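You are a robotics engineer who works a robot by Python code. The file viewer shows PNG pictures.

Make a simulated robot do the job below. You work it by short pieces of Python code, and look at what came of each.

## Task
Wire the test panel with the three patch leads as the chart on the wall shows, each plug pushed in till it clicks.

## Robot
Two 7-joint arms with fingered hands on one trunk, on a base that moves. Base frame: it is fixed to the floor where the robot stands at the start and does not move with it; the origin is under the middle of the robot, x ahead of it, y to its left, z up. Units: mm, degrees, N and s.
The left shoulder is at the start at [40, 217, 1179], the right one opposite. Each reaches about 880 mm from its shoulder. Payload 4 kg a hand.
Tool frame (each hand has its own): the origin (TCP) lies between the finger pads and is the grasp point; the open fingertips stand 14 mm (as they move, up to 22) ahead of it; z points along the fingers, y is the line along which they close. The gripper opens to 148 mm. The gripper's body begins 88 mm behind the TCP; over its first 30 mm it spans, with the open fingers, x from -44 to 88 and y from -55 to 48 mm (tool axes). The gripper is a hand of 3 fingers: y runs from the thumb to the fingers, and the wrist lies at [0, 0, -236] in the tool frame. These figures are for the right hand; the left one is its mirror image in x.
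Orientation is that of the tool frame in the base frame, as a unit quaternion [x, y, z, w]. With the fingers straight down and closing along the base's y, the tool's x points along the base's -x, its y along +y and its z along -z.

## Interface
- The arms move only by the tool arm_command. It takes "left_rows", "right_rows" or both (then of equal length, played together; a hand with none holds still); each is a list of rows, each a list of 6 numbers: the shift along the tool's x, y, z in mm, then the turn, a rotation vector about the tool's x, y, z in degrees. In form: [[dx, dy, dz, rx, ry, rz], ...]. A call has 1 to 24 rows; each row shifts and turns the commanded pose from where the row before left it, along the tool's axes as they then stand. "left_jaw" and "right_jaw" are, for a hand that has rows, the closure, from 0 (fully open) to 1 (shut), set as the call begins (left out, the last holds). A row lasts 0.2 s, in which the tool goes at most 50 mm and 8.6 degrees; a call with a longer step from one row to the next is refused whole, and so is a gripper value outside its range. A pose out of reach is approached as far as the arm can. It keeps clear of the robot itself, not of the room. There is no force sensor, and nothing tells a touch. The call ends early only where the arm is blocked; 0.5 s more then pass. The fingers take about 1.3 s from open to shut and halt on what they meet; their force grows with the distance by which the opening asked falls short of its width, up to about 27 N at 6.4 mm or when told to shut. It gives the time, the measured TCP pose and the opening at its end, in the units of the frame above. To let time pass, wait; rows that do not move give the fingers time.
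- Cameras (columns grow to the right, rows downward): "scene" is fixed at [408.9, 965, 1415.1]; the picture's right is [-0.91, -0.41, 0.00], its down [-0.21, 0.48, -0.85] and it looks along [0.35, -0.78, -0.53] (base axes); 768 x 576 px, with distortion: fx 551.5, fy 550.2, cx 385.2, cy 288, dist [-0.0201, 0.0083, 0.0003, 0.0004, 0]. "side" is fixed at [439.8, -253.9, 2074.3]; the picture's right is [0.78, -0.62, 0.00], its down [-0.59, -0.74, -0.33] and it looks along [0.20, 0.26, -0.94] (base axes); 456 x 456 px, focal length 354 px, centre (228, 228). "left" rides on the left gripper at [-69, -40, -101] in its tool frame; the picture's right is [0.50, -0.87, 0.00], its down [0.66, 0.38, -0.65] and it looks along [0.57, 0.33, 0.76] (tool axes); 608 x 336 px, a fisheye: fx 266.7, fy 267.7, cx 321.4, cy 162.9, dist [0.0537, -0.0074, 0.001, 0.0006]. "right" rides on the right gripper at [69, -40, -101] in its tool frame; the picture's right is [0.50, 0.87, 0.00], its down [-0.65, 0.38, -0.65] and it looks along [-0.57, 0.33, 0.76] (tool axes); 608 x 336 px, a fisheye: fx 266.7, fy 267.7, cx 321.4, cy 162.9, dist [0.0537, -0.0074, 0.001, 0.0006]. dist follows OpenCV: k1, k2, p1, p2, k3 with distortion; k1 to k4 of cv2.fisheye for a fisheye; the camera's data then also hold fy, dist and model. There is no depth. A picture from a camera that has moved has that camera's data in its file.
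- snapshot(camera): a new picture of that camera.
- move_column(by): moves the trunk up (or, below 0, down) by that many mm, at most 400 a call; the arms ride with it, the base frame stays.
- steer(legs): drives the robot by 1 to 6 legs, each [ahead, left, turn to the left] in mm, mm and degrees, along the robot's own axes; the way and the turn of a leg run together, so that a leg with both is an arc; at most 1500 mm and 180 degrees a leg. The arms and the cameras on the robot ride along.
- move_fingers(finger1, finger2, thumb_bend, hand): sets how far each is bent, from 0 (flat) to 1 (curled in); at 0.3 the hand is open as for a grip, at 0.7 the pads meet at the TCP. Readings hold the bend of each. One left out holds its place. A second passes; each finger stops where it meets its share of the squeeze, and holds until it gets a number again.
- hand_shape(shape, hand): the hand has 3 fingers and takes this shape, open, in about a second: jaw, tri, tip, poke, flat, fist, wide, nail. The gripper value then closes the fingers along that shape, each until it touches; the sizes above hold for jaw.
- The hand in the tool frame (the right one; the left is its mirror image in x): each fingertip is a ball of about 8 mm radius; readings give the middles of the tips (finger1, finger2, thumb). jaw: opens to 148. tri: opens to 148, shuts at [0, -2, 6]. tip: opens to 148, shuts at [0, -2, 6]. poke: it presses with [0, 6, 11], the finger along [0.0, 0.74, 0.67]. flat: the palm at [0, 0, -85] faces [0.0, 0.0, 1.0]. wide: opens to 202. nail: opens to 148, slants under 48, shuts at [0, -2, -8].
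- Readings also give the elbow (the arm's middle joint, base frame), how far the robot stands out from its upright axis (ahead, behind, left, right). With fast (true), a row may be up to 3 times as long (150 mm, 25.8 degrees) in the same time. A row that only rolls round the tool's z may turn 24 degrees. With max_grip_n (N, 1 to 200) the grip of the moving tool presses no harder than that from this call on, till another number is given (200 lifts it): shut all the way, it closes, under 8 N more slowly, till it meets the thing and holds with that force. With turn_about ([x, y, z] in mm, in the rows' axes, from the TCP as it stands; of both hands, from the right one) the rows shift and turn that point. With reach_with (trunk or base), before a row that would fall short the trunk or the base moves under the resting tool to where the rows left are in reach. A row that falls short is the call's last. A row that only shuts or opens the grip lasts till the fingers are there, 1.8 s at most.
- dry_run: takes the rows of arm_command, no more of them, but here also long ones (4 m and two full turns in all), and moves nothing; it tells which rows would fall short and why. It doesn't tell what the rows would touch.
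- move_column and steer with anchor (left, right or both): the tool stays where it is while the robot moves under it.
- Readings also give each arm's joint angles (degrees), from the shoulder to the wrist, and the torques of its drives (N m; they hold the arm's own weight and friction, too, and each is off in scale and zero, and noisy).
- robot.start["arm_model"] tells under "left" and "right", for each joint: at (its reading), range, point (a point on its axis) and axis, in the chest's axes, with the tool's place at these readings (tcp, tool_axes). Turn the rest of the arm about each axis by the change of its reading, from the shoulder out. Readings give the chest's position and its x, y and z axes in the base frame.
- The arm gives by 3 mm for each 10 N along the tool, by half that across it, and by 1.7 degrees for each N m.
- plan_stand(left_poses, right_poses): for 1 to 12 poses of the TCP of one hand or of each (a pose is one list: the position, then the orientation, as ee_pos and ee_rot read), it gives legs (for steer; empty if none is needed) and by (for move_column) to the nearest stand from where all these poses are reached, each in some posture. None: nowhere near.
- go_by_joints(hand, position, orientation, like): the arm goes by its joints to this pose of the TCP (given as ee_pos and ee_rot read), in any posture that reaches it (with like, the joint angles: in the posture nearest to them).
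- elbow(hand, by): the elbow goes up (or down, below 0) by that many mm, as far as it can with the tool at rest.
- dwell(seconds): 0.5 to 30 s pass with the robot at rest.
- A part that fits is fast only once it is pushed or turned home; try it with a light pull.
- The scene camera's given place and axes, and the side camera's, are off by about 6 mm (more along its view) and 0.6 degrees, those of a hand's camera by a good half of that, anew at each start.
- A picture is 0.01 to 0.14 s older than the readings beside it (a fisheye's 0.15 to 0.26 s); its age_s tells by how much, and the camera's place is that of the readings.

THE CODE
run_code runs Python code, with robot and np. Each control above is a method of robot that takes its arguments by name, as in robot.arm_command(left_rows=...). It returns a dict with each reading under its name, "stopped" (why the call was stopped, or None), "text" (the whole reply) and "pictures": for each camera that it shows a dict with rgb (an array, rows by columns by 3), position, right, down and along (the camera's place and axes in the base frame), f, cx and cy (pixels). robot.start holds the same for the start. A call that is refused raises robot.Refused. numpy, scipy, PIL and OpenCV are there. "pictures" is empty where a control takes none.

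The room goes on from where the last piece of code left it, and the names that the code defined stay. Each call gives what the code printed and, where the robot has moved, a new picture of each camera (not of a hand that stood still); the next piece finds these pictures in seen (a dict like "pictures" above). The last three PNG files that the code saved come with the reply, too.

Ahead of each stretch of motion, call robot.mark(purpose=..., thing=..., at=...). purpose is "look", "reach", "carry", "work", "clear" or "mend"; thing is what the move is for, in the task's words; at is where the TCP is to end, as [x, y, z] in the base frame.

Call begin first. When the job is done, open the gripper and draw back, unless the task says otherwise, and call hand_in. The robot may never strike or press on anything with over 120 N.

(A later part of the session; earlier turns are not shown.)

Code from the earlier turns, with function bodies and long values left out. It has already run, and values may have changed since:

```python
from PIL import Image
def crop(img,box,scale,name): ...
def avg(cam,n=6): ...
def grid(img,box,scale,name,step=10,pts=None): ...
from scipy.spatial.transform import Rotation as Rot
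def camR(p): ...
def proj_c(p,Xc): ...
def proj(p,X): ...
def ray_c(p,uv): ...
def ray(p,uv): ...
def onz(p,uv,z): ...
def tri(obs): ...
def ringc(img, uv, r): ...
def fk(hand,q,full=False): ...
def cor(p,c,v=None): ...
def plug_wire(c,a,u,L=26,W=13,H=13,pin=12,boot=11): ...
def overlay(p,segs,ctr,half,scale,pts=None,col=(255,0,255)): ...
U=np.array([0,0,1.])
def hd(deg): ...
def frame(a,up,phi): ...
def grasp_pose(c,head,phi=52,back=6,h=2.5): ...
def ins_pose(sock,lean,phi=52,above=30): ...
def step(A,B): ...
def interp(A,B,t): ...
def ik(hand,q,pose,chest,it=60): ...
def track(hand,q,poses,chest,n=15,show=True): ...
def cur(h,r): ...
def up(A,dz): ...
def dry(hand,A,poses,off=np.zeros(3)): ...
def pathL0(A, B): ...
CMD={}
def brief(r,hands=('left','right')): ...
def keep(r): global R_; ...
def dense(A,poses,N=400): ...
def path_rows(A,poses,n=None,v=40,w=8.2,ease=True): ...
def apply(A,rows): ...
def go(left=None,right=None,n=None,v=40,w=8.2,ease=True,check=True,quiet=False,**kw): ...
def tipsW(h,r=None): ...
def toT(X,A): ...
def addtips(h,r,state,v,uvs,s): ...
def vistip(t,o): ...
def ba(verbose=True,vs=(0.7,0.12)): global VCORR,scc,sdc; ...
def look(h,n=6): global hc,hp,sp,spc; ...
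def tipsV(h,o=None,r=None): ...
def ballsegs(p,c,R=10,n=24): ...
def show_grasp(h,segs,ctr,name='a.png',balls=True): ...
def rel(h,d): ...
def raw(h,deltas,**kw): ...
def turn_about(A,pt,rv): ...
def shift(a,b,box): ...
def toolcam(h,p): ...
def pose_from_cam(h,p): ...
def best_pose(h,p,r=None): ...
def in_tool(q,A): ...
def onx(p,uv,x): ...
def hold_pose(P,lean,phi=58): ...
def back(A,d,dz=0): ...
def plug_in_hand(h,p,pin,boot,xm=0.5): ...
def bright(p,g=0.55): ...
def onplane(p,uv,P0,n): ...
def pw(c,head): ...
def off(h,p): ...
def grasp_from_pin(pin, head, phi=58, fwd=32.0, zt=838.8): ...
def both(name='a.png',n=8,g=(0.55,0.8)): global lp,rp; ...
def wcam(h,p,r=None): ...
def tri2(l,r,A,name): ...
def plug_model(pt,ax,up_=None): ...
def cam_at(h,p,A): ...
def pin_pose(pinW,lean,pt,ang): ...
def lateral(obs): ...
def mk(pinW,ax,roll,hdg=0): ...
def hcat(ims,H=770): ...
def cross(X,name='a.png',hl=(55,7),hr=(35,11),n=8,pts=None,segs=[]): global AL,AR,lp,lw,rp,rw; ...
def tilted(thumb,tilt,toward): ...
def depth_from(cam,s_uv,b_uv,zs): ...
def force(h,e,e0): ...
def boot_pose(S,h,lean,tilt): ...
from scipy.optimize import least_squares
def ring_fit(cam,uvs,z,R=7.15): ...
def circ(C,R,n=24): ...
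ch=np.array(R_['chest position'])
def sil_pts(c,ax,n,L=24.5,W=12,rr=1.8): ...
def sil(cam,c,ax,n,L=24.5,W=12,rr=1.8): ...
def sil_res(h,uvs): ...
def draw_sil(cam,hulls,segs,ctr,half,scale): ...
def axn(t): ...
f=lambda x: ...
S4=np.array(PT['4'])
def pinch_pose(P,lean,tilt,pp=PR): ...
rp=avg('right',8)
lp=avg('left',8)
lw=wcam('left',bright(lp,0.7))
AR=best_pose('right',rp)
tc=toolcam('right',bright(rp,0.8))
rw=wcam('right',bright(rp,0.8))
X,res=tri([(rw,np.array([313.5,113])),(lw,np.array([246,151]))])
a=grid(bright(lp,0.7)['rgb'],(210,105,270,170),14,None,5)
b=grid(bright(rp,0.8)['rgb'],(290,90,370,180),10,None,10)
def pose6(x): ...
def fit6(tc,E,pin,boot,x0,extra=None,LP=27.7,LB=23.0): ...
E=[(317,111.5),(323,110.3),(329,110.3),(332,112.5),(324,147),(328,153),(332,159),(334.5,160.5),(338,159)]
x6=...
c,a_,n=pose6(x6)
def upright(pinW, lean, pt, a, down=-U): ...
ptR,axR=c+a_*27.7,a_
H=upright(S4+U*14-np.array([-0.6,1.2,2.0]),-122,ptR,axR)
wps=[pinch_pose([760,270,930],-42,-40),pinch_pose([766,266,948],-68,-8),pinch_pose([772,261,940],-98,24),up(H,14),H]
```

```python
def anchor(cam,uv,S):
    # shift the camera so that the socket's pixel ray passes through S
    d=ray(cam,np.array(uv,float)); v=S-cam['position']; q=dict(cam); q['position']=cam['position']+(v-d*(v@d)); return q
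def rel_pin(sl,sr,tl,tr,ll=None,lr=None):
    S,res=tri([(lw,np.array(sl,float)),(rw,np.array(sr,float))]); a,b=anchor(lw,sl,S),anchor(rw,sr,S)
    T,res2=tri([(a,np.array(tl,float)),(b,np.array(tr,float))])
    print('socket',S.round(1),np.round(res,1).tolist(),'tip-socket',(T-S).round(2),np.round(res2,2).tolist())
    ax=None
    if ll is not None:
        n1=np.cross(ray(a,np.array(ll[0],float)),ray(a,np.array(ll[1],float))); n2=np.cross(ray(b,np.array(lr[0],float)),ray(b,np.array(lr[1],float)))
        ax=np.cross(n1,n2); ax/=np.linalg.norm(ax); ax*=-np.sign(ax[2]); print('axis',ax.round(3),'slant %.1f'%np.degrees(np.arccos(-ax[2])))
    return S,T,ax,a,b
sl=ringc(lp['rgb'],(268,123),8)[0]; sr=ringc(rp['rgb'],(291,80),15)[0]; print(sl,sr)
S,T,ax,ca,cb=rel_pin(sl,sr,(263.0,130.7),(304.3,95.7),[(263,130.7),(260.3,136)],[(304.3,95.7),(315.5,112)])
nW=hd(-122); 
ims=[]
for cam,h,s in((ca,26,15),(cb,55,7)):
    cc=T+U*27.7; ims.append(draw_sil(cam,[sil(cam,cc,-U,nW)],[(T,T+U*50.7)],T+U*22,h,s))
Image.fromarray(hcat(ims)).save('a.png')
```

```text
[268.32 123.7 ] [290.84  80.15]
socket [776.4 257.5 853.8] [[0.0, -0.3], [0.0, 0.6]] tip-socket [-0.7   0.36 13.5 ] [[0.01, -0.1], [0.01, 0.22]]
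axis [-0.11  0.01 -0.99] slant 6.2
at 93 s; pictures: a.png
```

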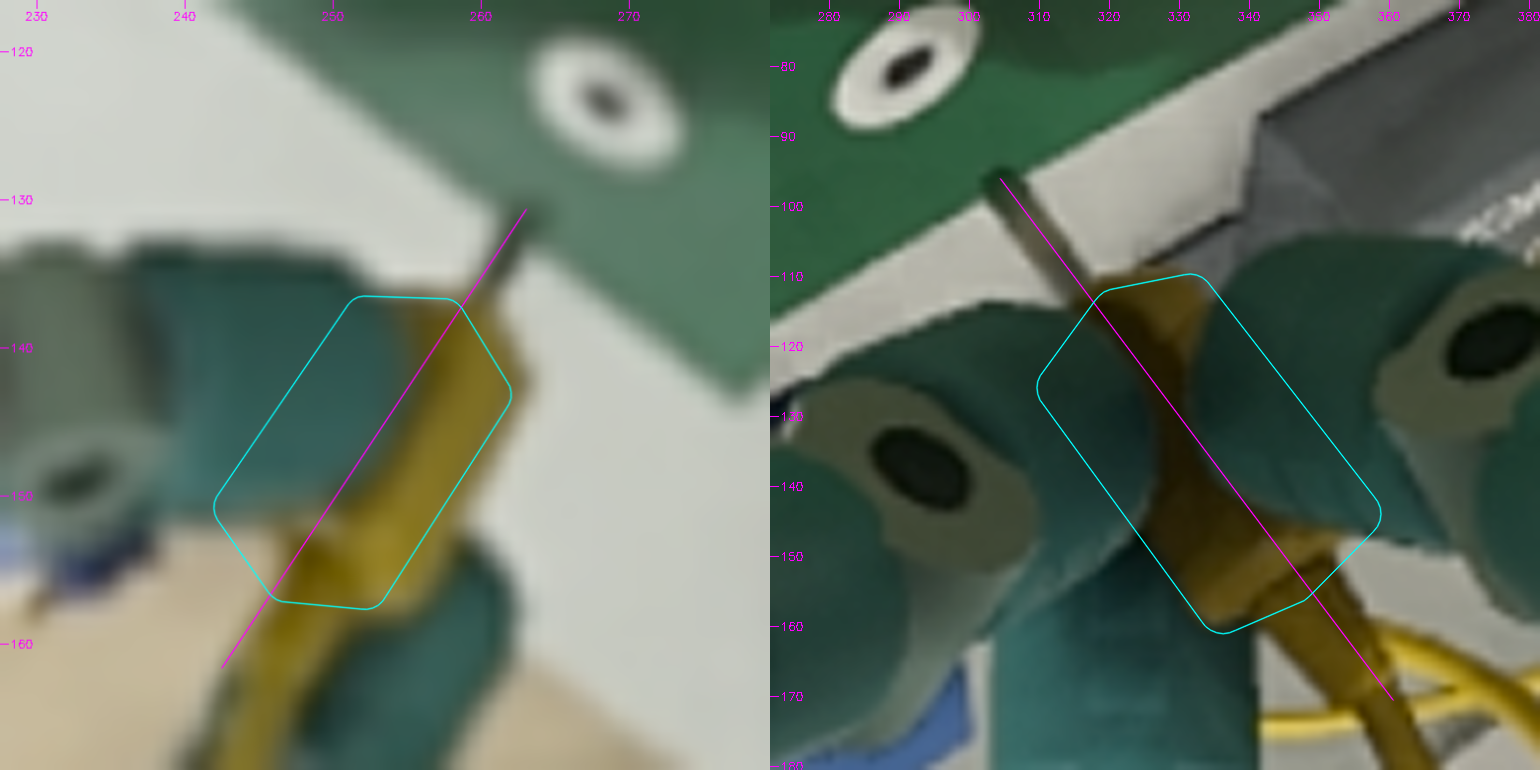

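```python
S,T,ax,ca,cb=rel_pin(sl,sr,(263.2,130.7),(304.3,95.7),[(263.2,130.7),(245.6,162)],[(304.3,95.7),(357,170)])
def straighten(h,T,ax,goal):
    # turn the commanded pose about the pin tip so that ax points down, and bring the tip to goal
    o=off(h,{'left':lp,'right':rp}[h]); rv=np.cross(ax,-U); A=turn_about(CMD[h],T-o,np.degrees(rv)); return A[0]+(goal-T),A[1]
H=straighten('right',T,ax,S+U*2.5)
robot.mark(purpose='work',thing='yellow plug into socket 4',at=(H[0]-U*16).round().tolist())
r=go(right=H,v=7); freeR=R_['right_joint torques']
cross(S+U*8,hl=(20,19),hr=(35,11),n=8); print(off('right',rp))
```

```text
socket [776.4 257.5 853.8] [[0.0, -0.3], [0.0, 0.6]] tip-socket [-0.5   0.44 13.38] [[0.01, -0.09], [0.01, 0.2]]
axis [-0.06  0.01 -1.  ] slant 3.7
rows 3
t 94.1 stopped None base [177.4, 261.9, -0.1] chest [184.9, 261.9, 1179.7]
right [766.8, 246.1, 888.6] off cmd (base) [-2.  -0.8  1.2] rot [-0.   0.3  0.1] w 3.6 bend [0.66, 0.67, 0.7] tips [[13.3, 6.4, 8.5], [-9.5, 5.2, 9.8], [-0.5, -7.6, 6.1]]
   q [49.0, 26.4, -55.8, 105.3, -159.7, 73.9, 166.6] elbow [482.8, -96.8, 972.7] tau [16.54, 1.0, 6.99, 3.44, -0.09, -0.49, -0.1]
[-1.38 -0.43  1.14]
at 94 s; pictures: scene, right, side, a.png
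```

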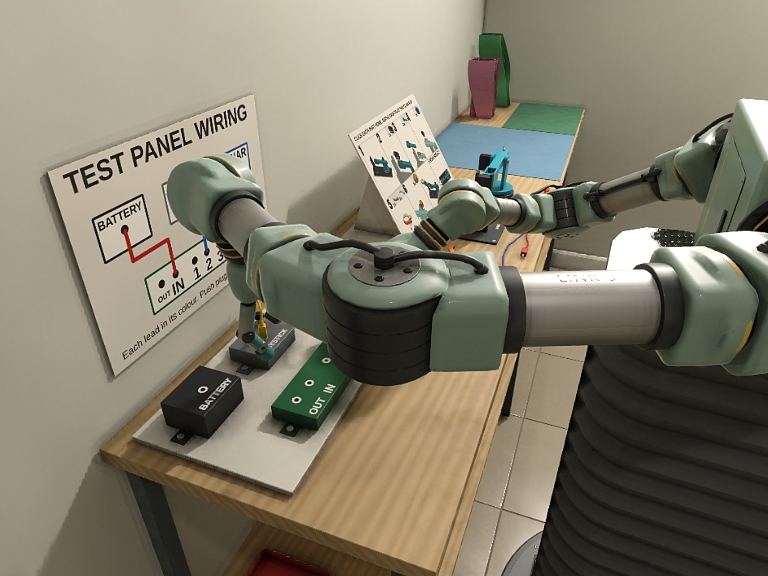

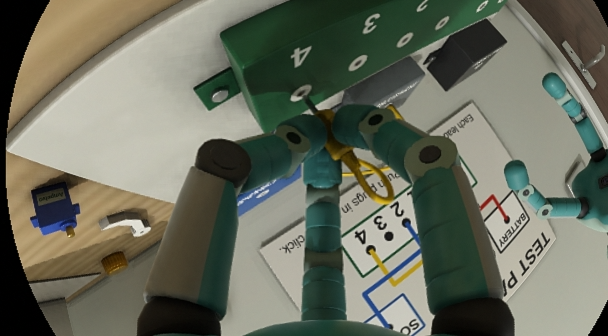

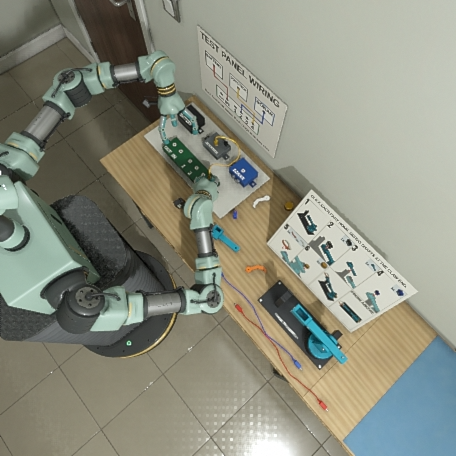

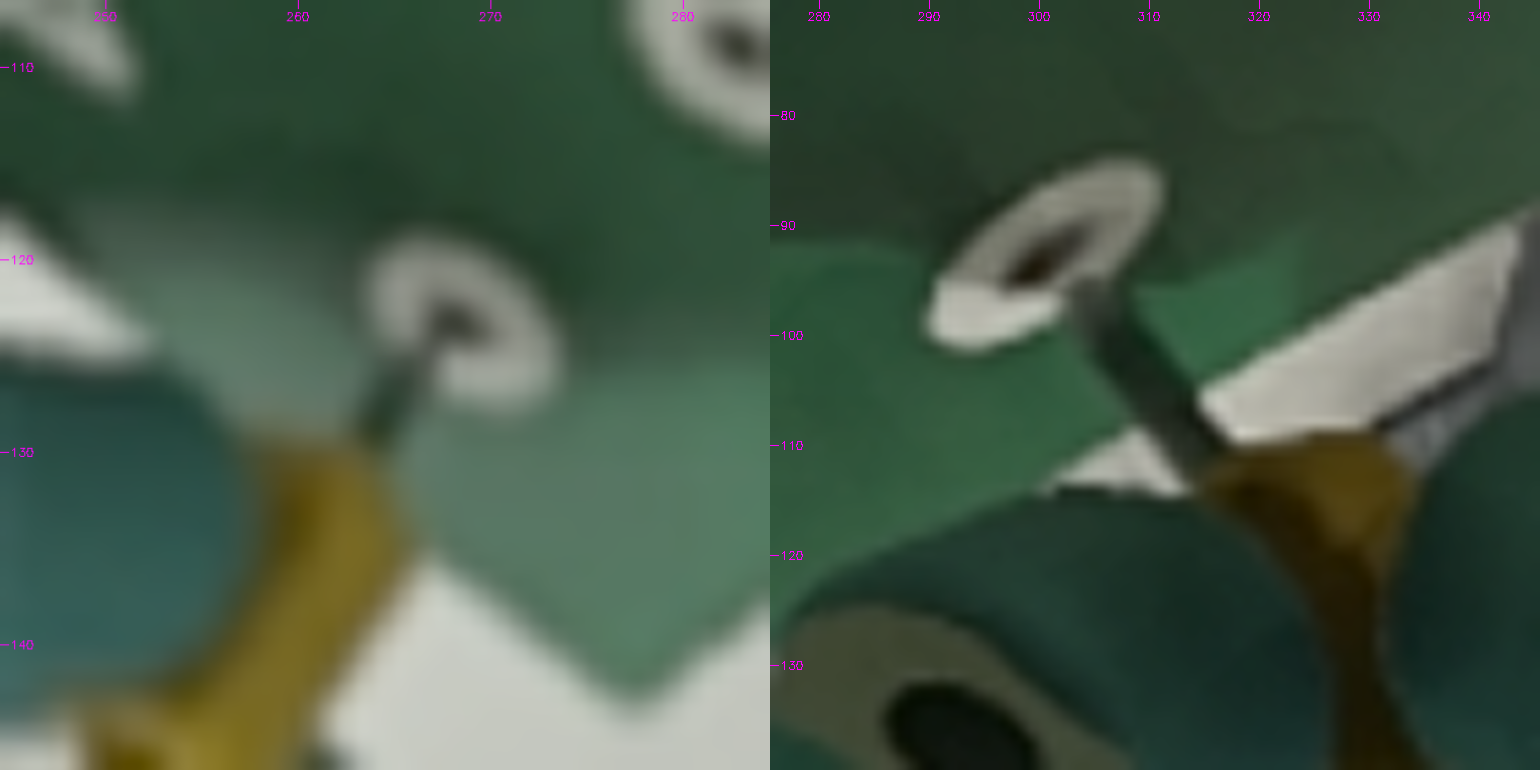

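```python
sl=(268.3,123.6); sr=(300.6,92.8)
S,T,ax,ca,cb=rel_pin(sl,sr,(266.3,125.0),(304.3,95.7))
d=S-T
r=raw('right',[(d[0],d[1],-1.2),(0,0,-4),(0,0,-5)]); print('F',force('right',r,freeR))
cross(S+U*12,hl=(24,16),hr=(45,9),n=8); print(off('right',rp))
```

```text
socket [776.3 256.4 852.7] [[0.1, -0.4], [-0.0, 0.9]] tip-socket [-1.25  0.16  3.48] [[0.03, -0.21], [-0.0, 0.49]]
t 95.1 stopped None base [177.4, 261.9, -0.1] chest [184.6, 261.8, 1179.7]
right [768.0, 248.3, 879.1] off cmd (base) [-2.1  1.5  1.9] rot [-0.1  0.2  0.2] w 3.7 bend [0.66, 0.67, 0.7] tips [[12.8, 6.6, 8.1], [-9.4, 4.6, 9.0], [-0.5, -7.6, 6.1]]
   q [47.9, 26.2, -55.6, 104.3, -159.9, 72.6, 166.2] elbow [480.6, -98.2, 962.8] tau [15.85, 1.95, 5.94, 3.98, -0.05, -0.28, -0.11]
F [1.96 1.18 0.18]
[-1.48  0.6   1.26]
at 95 s; pictures: scene, right, side, a.png
```

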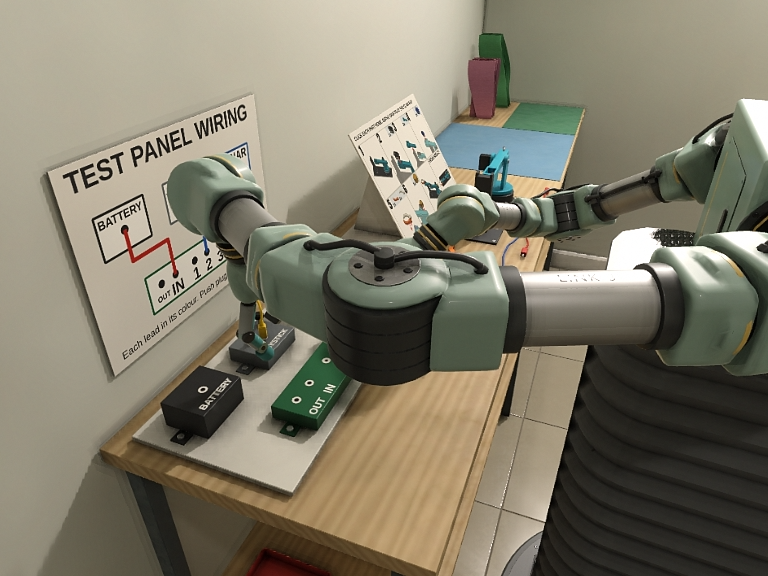

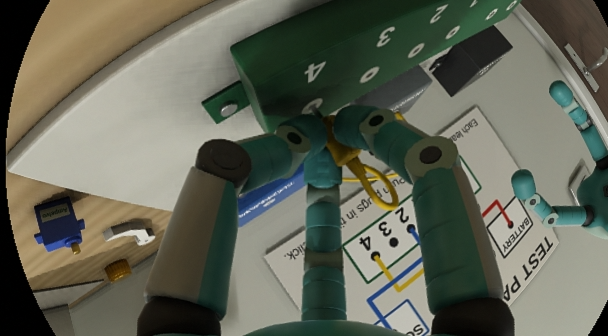

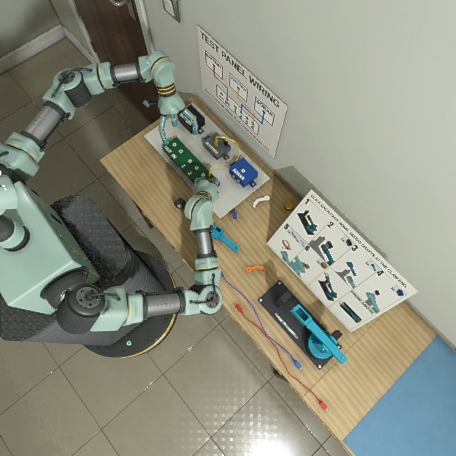

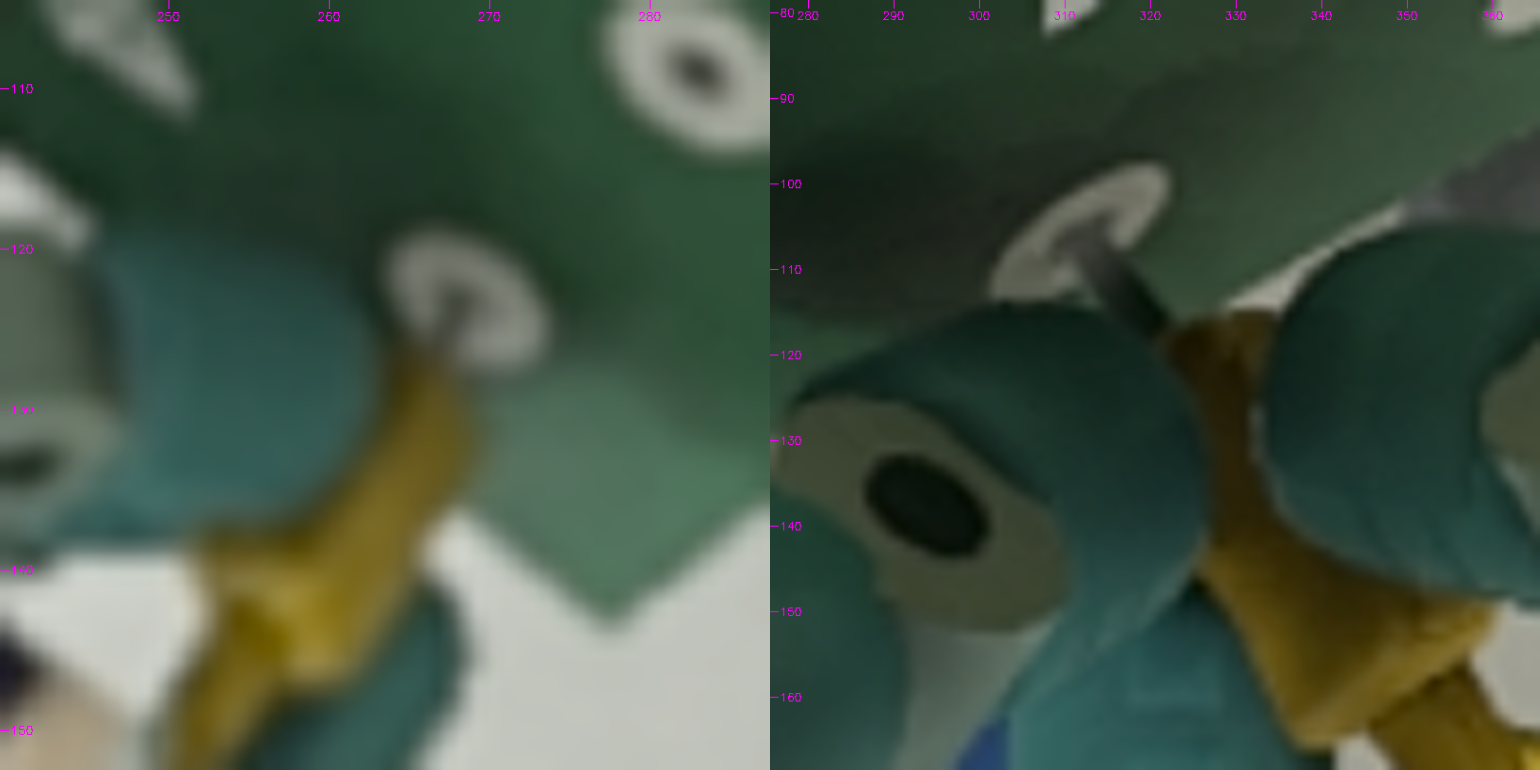

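```python
a=grid(bright(lp,0.6)['rgb'],(240,112,280,166),17,None,5); b=grid(bright(rp,0.55)['rgb'],(295,92,380,195),9,None,10)
Image.fromarray(hcat([a,b],920)).save('a.png')
Image.fromarray(np.vstack([lp['rgb'],bright(rp,0.7)['rgb']])).resize((1216,1344),Image.LANCZOS).save('b.png')
```

```text
at 95 s; pictures: a.png, b.png
```

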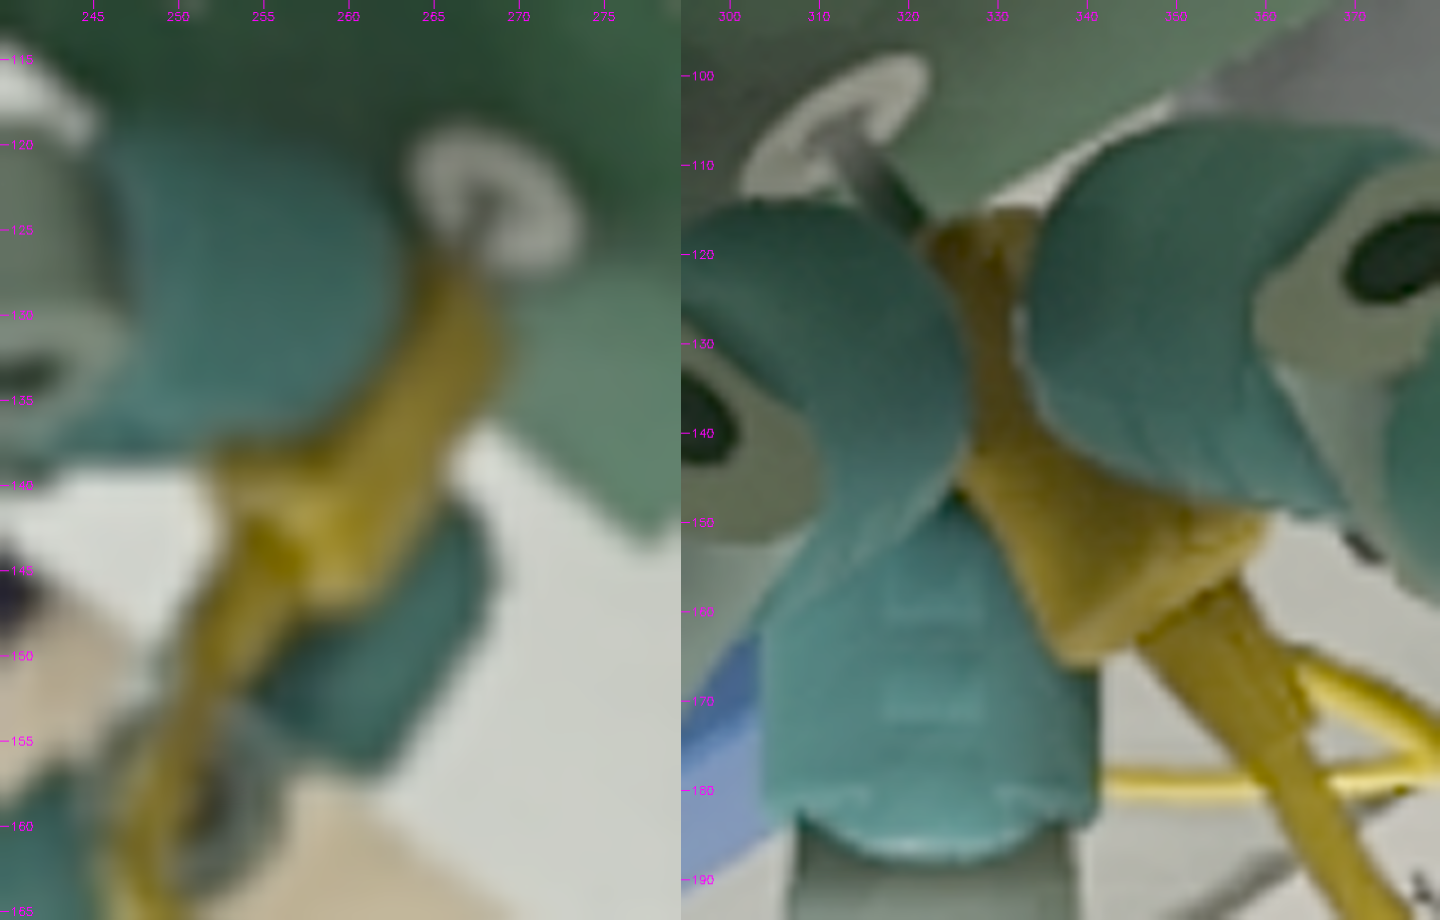

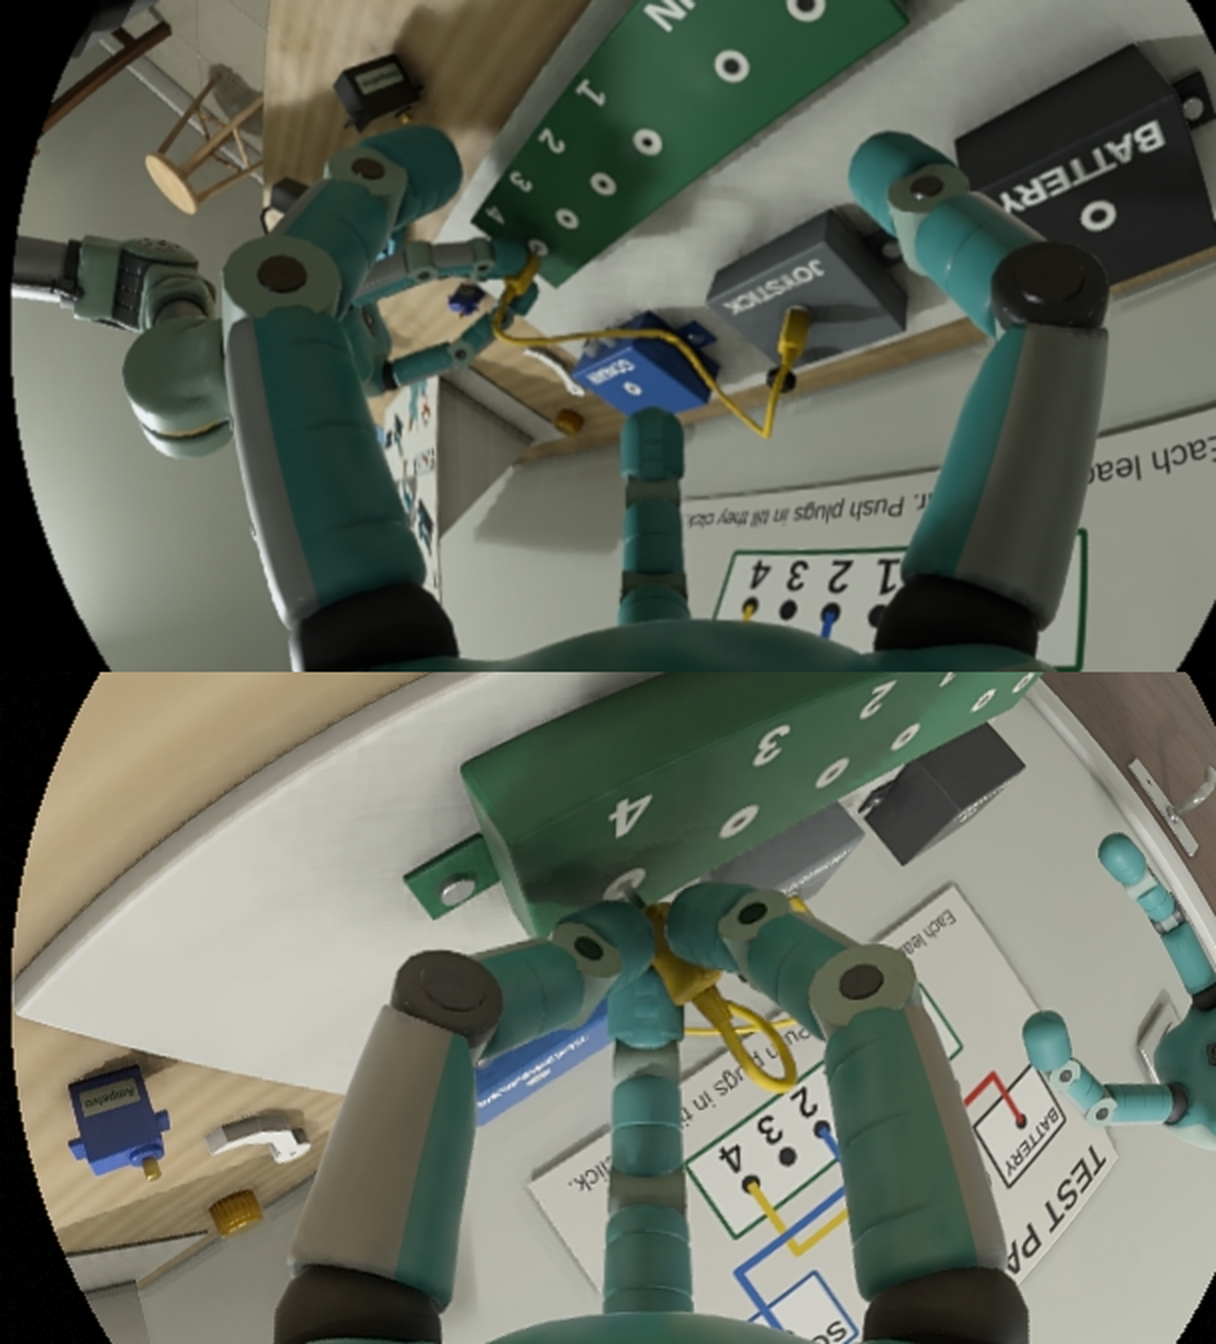

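```python
S,B_,ax,ca,cb=rel_pin((268.3,123.6),(311.8,106.5),(251.8,152.3),(362,177))
ax=(S-B_)/np.linalg.norm(S-B_); print('depth %.1f'%(50.7-np.linalg.norm(S-B_)),'axis',ax)
cW=B_+ax*23; nW=hd(-122); nW=nW-ax*(nW@ax); nW/=np.linalg.norm(nW)
AR=best_pose('right',rp); sh=cb['position']-rw['position']
for nm,t in zip(('f1','f2','th'),np.array(R_['right_fingertips'])@AR[1].T+AR[0]+sh): d=t-cW; print(nm,'s %.1f n %.1f side %.1f'%(d@ax,d@nW,d@np.cross(ax,nW)),'height',(t-S)[2].round(1))
ims=[]
for cam,h,s in((ca,26,15),(bright(cb,0.7),55,7)):
    ims.append(draw_sil(cam,[sil(cam,cW,ax,nW)],[(B_,B_+ax*50.7)],cW,h,s))
Image.fromarray(hcat(ims)).save('a.png')
```

```text
socket [776.1 257.4 853.6] [[0.1, -0.4], [-0.0, 0.9]] tip-socket [ 2.5   0.72 46.74] [[0.27, -0.55], [0.14, 1.38]]
depth 3.9 axis [-0.05 -0.02 -1.  ]
f1 s 1.7 n 1.7 side 12.8 height 22.7
f2 s -0.5 n 5.0 side -9.1 height 24.2
th s 8.6 n 14.0 side -0.7 height 15.7
at 95 s; pictures: a.png
```

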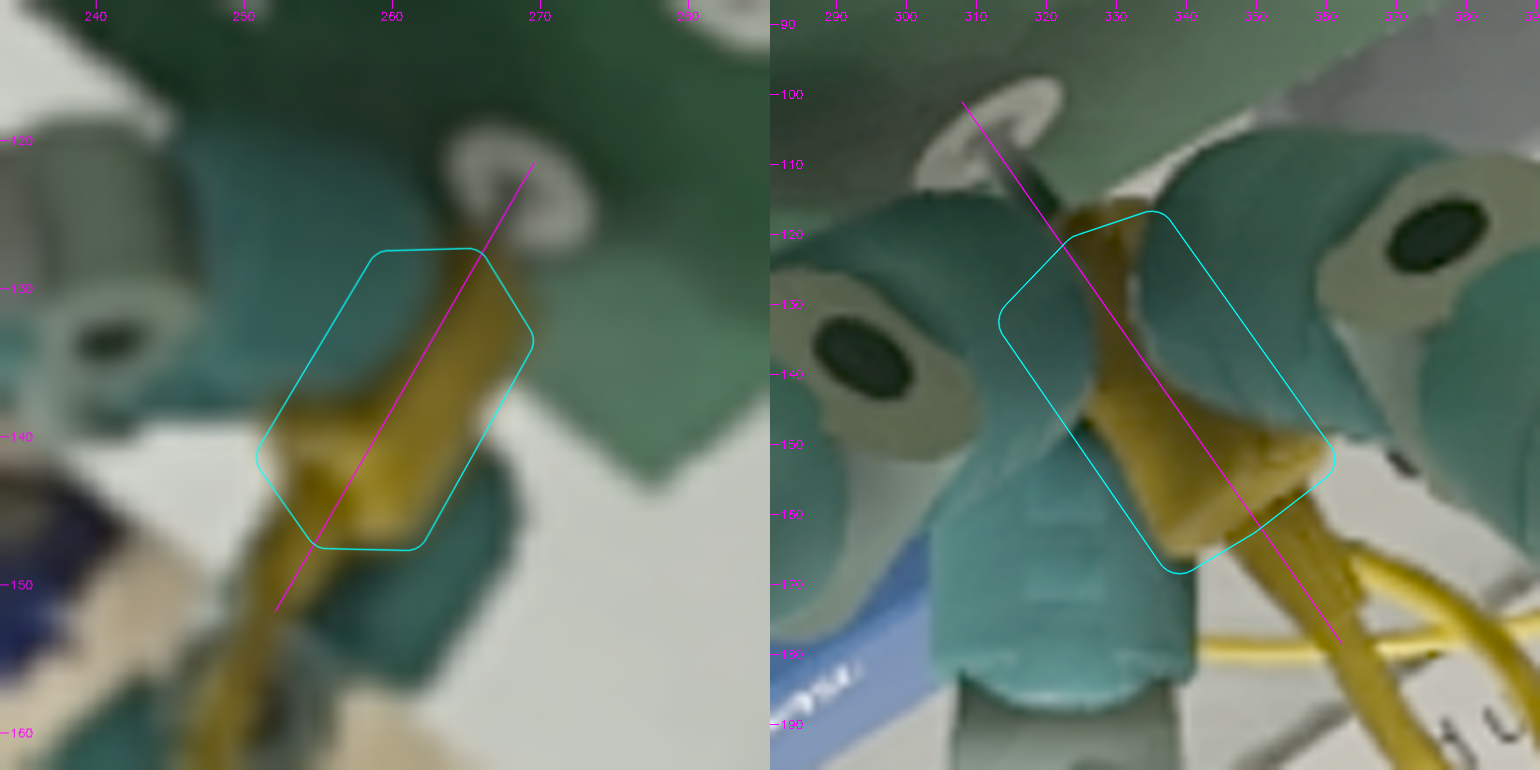

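```python
S4m=S.copy()
Pp=CMD['right'][0]+CMD['right'][1]@np.array([1.7,5.6,8.6])
Q=CMD['right'][1]; print('tool z',Q[:,2],'x',Q[:,0])
Qn=frame(-U,hd(-122),90-22); print(Qn[:,0], np.degrees(Rot.from_matrix(Qn@Q.T).as_rotvec()))
A=turn_about(CMD['right'],Pp,-Q[:,0]*26); print(A[1][:,2],A[1][:,0])
```

```text
tool z [ 0.55  0.51 -0.66] x [-0.77  0.62 -0.16]
[-0.85  0.53  0.  ] [-16.03  22.74   4.57]
[ 0.64  0.72 -0.27] [-0.77  0.62 -0.16]
at 95 s; pictures: none, as the robot has not moved
```

```python
tp=np.array(R_['right_fingertips']); axp=Q@(tp[0]-tp[1]); axp/=np.linalg.norm(axp); print(axp)
Pp=CMD['right'][0]+Q@((tp[0]+tp[1])/2)
A=turn_about(CMD['right'],Pp,axp*25); A=(A[0]+hd(50)*2.0-U*0.5,A[1]); print(A[1][:,2],A[1][:,0])
wps=[turn_about(CMD['right'],Pp,axp*12),A]
r=go(right=wps,w=7); print('F',force('right',r,freeR))
cross(S+U*20,hl=(26,15),hr=(55,7),n=8); print(off('right',rp))
```

```text
[-0.76  0.65 -0.07]
[ 0.34  0.24 -0.91] [-0.79  0.59 -0.14]
rows 5
t 96.5 stopped None base [177.4, 261.9, -0.2] chest [184.7, 260.4, 1179.3]
right [772.9, 249.7, 882.3] off cmd (base) [ 0.7 -0.   1.6] rot [-0.2  0.1  0.4] w 3.2 bend [0.66, 0.67, 0.7] tips [[12.8, 6.6, 8.1], [-9.4, 4.6, 9.0], [-0.5, -7.6, 6.1]]
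   q [66.5, 18.0, -68.3, 90.8, -155.4, 98.8, 159.4] elbow [546.8, -46.4, 1047.8] tau [19.98, -0.29, 6.6, 2.61, -0.08, -0.27, -0.08]
F [ 0.76  0.79 -2.43]
[0.26 0.26 1.05]
at 97 s; pictures: scene, right, side, a.png
```

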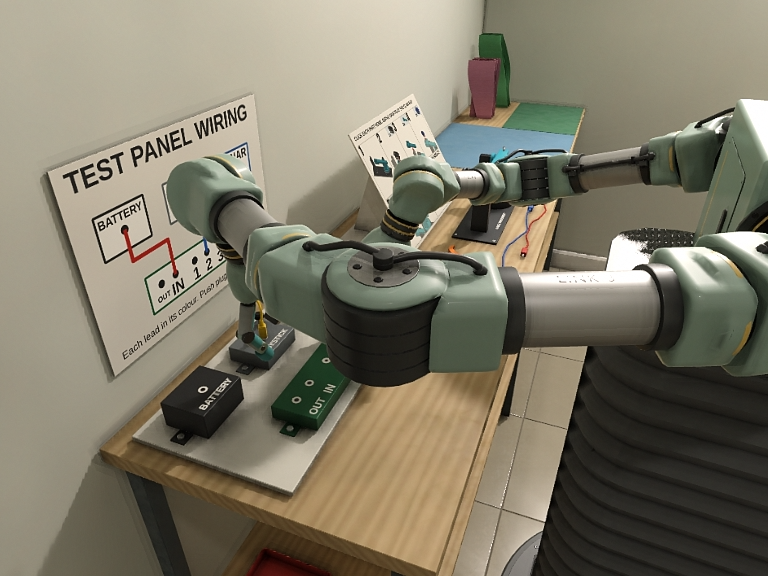

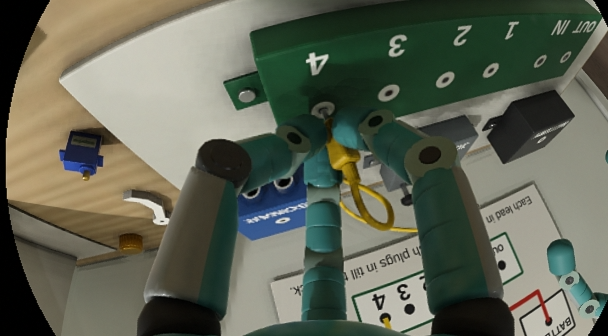

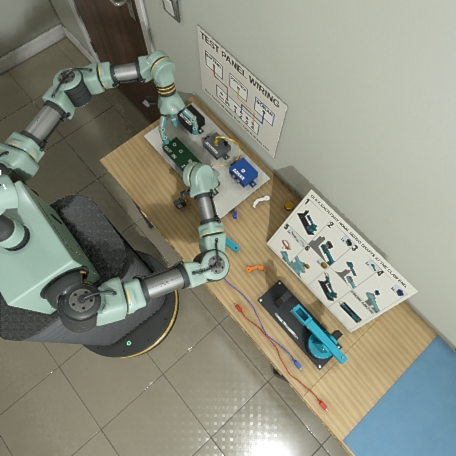

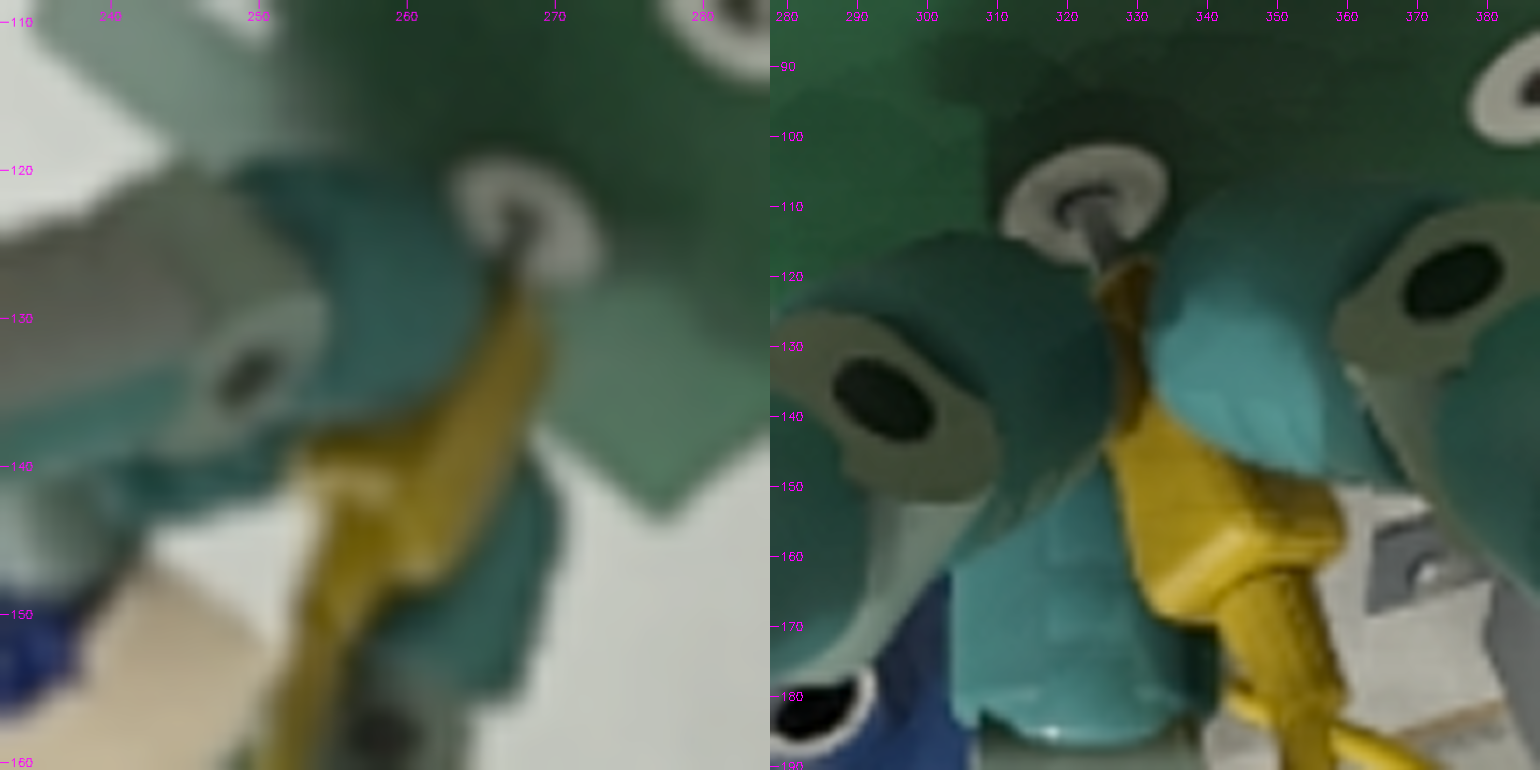

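```python
a=grid(bright(lp,0.6)['rgb'],(240,112,280,166),17,None,5); b=grid(bright(rp,0.55)['rgb'],(300,95,380,195),9,None,10)
Image.fromarray(hcat([a,b],920)).save('b.png')
S,B_,ax,ca,cb=rel_pin((268.2,123.6),(322.5,109.5),(254.3,151.8),(354.5,181))
ax=(S-B_)/np.linalg.norm(S-B_); print('depth %.1f'%(50.7-np.linalg.norm(S-B_)),'axis',ax)
cW=B_+ax*23
AR=best_pose('right',rp); sh=cb['position']-rw['position']
ims=[]
for roll in(-122,-135,-148):
    nW=hd(roll); nW=nW-ax*(nW@ax); nW/=np.linalg.norm(nW)
    for nm,t in zip(('f1','f2','th'),np.array(R_['right_fingertips'])@AR[1].T+AR[0]+sh): d=t-cW; print(roll,nm,'s %.1f n %.1f side %.1f'%(d@ax,d@nW,d@np.cross(ax,nW)),'height',(t-S)[2].round(1))
    ims.append(draw_sil(bright(cb,0.7),[sil(cb,cW,ax,nW)],[(B_,B_+ax*50.7)]+plug_wire(cW,ax,nW,23,10.5,10.5,15,10),cW,42,7))
Image.fromarray(hcat(ims,588)).save('a.png')
```

```text
socket [777.  257.3 852.7] [[0.0, 0.4], [0.2, -0.9]] tip-socket [ 4.16  3.41 45.74] [[0.13, -0.65], [-0.22, 1.58]]
depth 4.6 axis [-0.09 -0.07 -0.99]
-122 f1 s 1.4 n 1.0 side 12.5 height 22.1
-122 f2 s -0.6 n 4.4 side -9.5 height 23.6
-122 th s 4.3 n 15.6 side -0.2 height 20.3
-135 f1 s 1.4 n 3.8 side 11.9 height 22.1
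-135 f2 s -0.6 n 2.1 side -10.2 height 23.6
-135 th s 4.3 n 15.2 side -3.7 height 20.3
-148 f1 s 1.4 n 6.4 side 10.8 height 22.1
-148 f2 s -0.6 n -0.2 side -10.4 height 23.6
-148 th s 4.3 n 13.9 side -7.1 height 20.3
at 97 s; pictures: b.png, a.png
```

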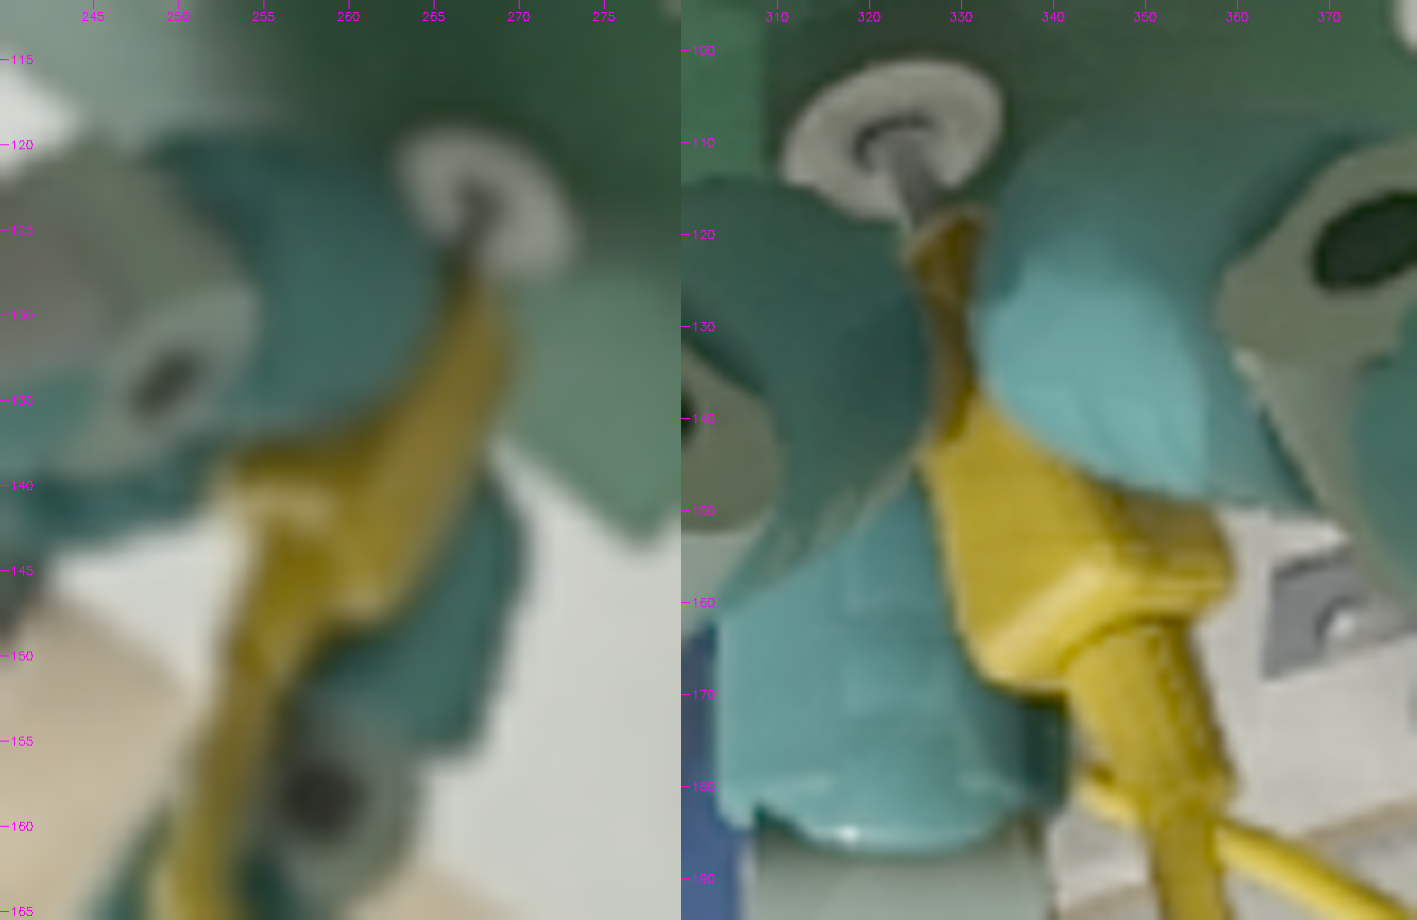

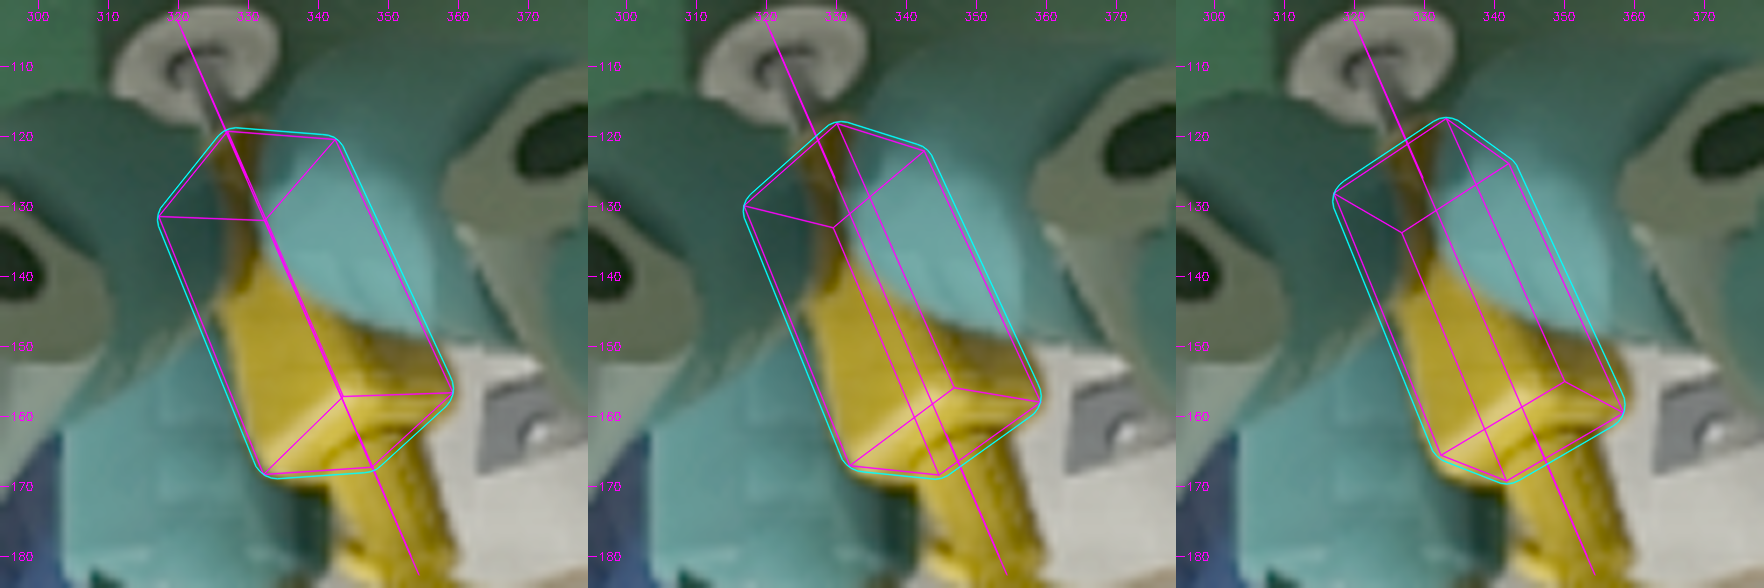

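```python
freeR=R_['right_joint torques']
r=keep(robot.move_fingers(finger1=0.71,finger2=0.71,hand='right')); brief(r,['right']); print('F',force('right',r,freeR))
cross(S+U*20,hl=(26,15),hr=(55,7),n=6,name='b.png'); print(off('right',rp))
```

```text
t 97.4 stopped None base [177.4, 261.9, -0.1] chest [184.3, 260.3, 1179.3]
right [771.2, 250.8, 883.1] off cmd (base) [-1.   1.1  2.4] rot [-0.2  0.2  0.6] w 0.2 bend [0.69, 0.64, 0.7] tips [[9.0, 3.8, 6.4], [-14.7, 7.5, 8.4], [0.4, -8.2, 5.3]]
   q [66.5, 17.9, -68.3, 90.8, -155.3, 98.7, 159.4] elbow [546.8, -46.4, 1047.8] tau [19.8, 1.19, 7.5, 2.01, -0.61, -0.47, -0.13]
F [-1.9   1.35 -0.17]
[-1.4   0.73  1.76]
at 97 s; pictures: scene, right, side, b.png
```

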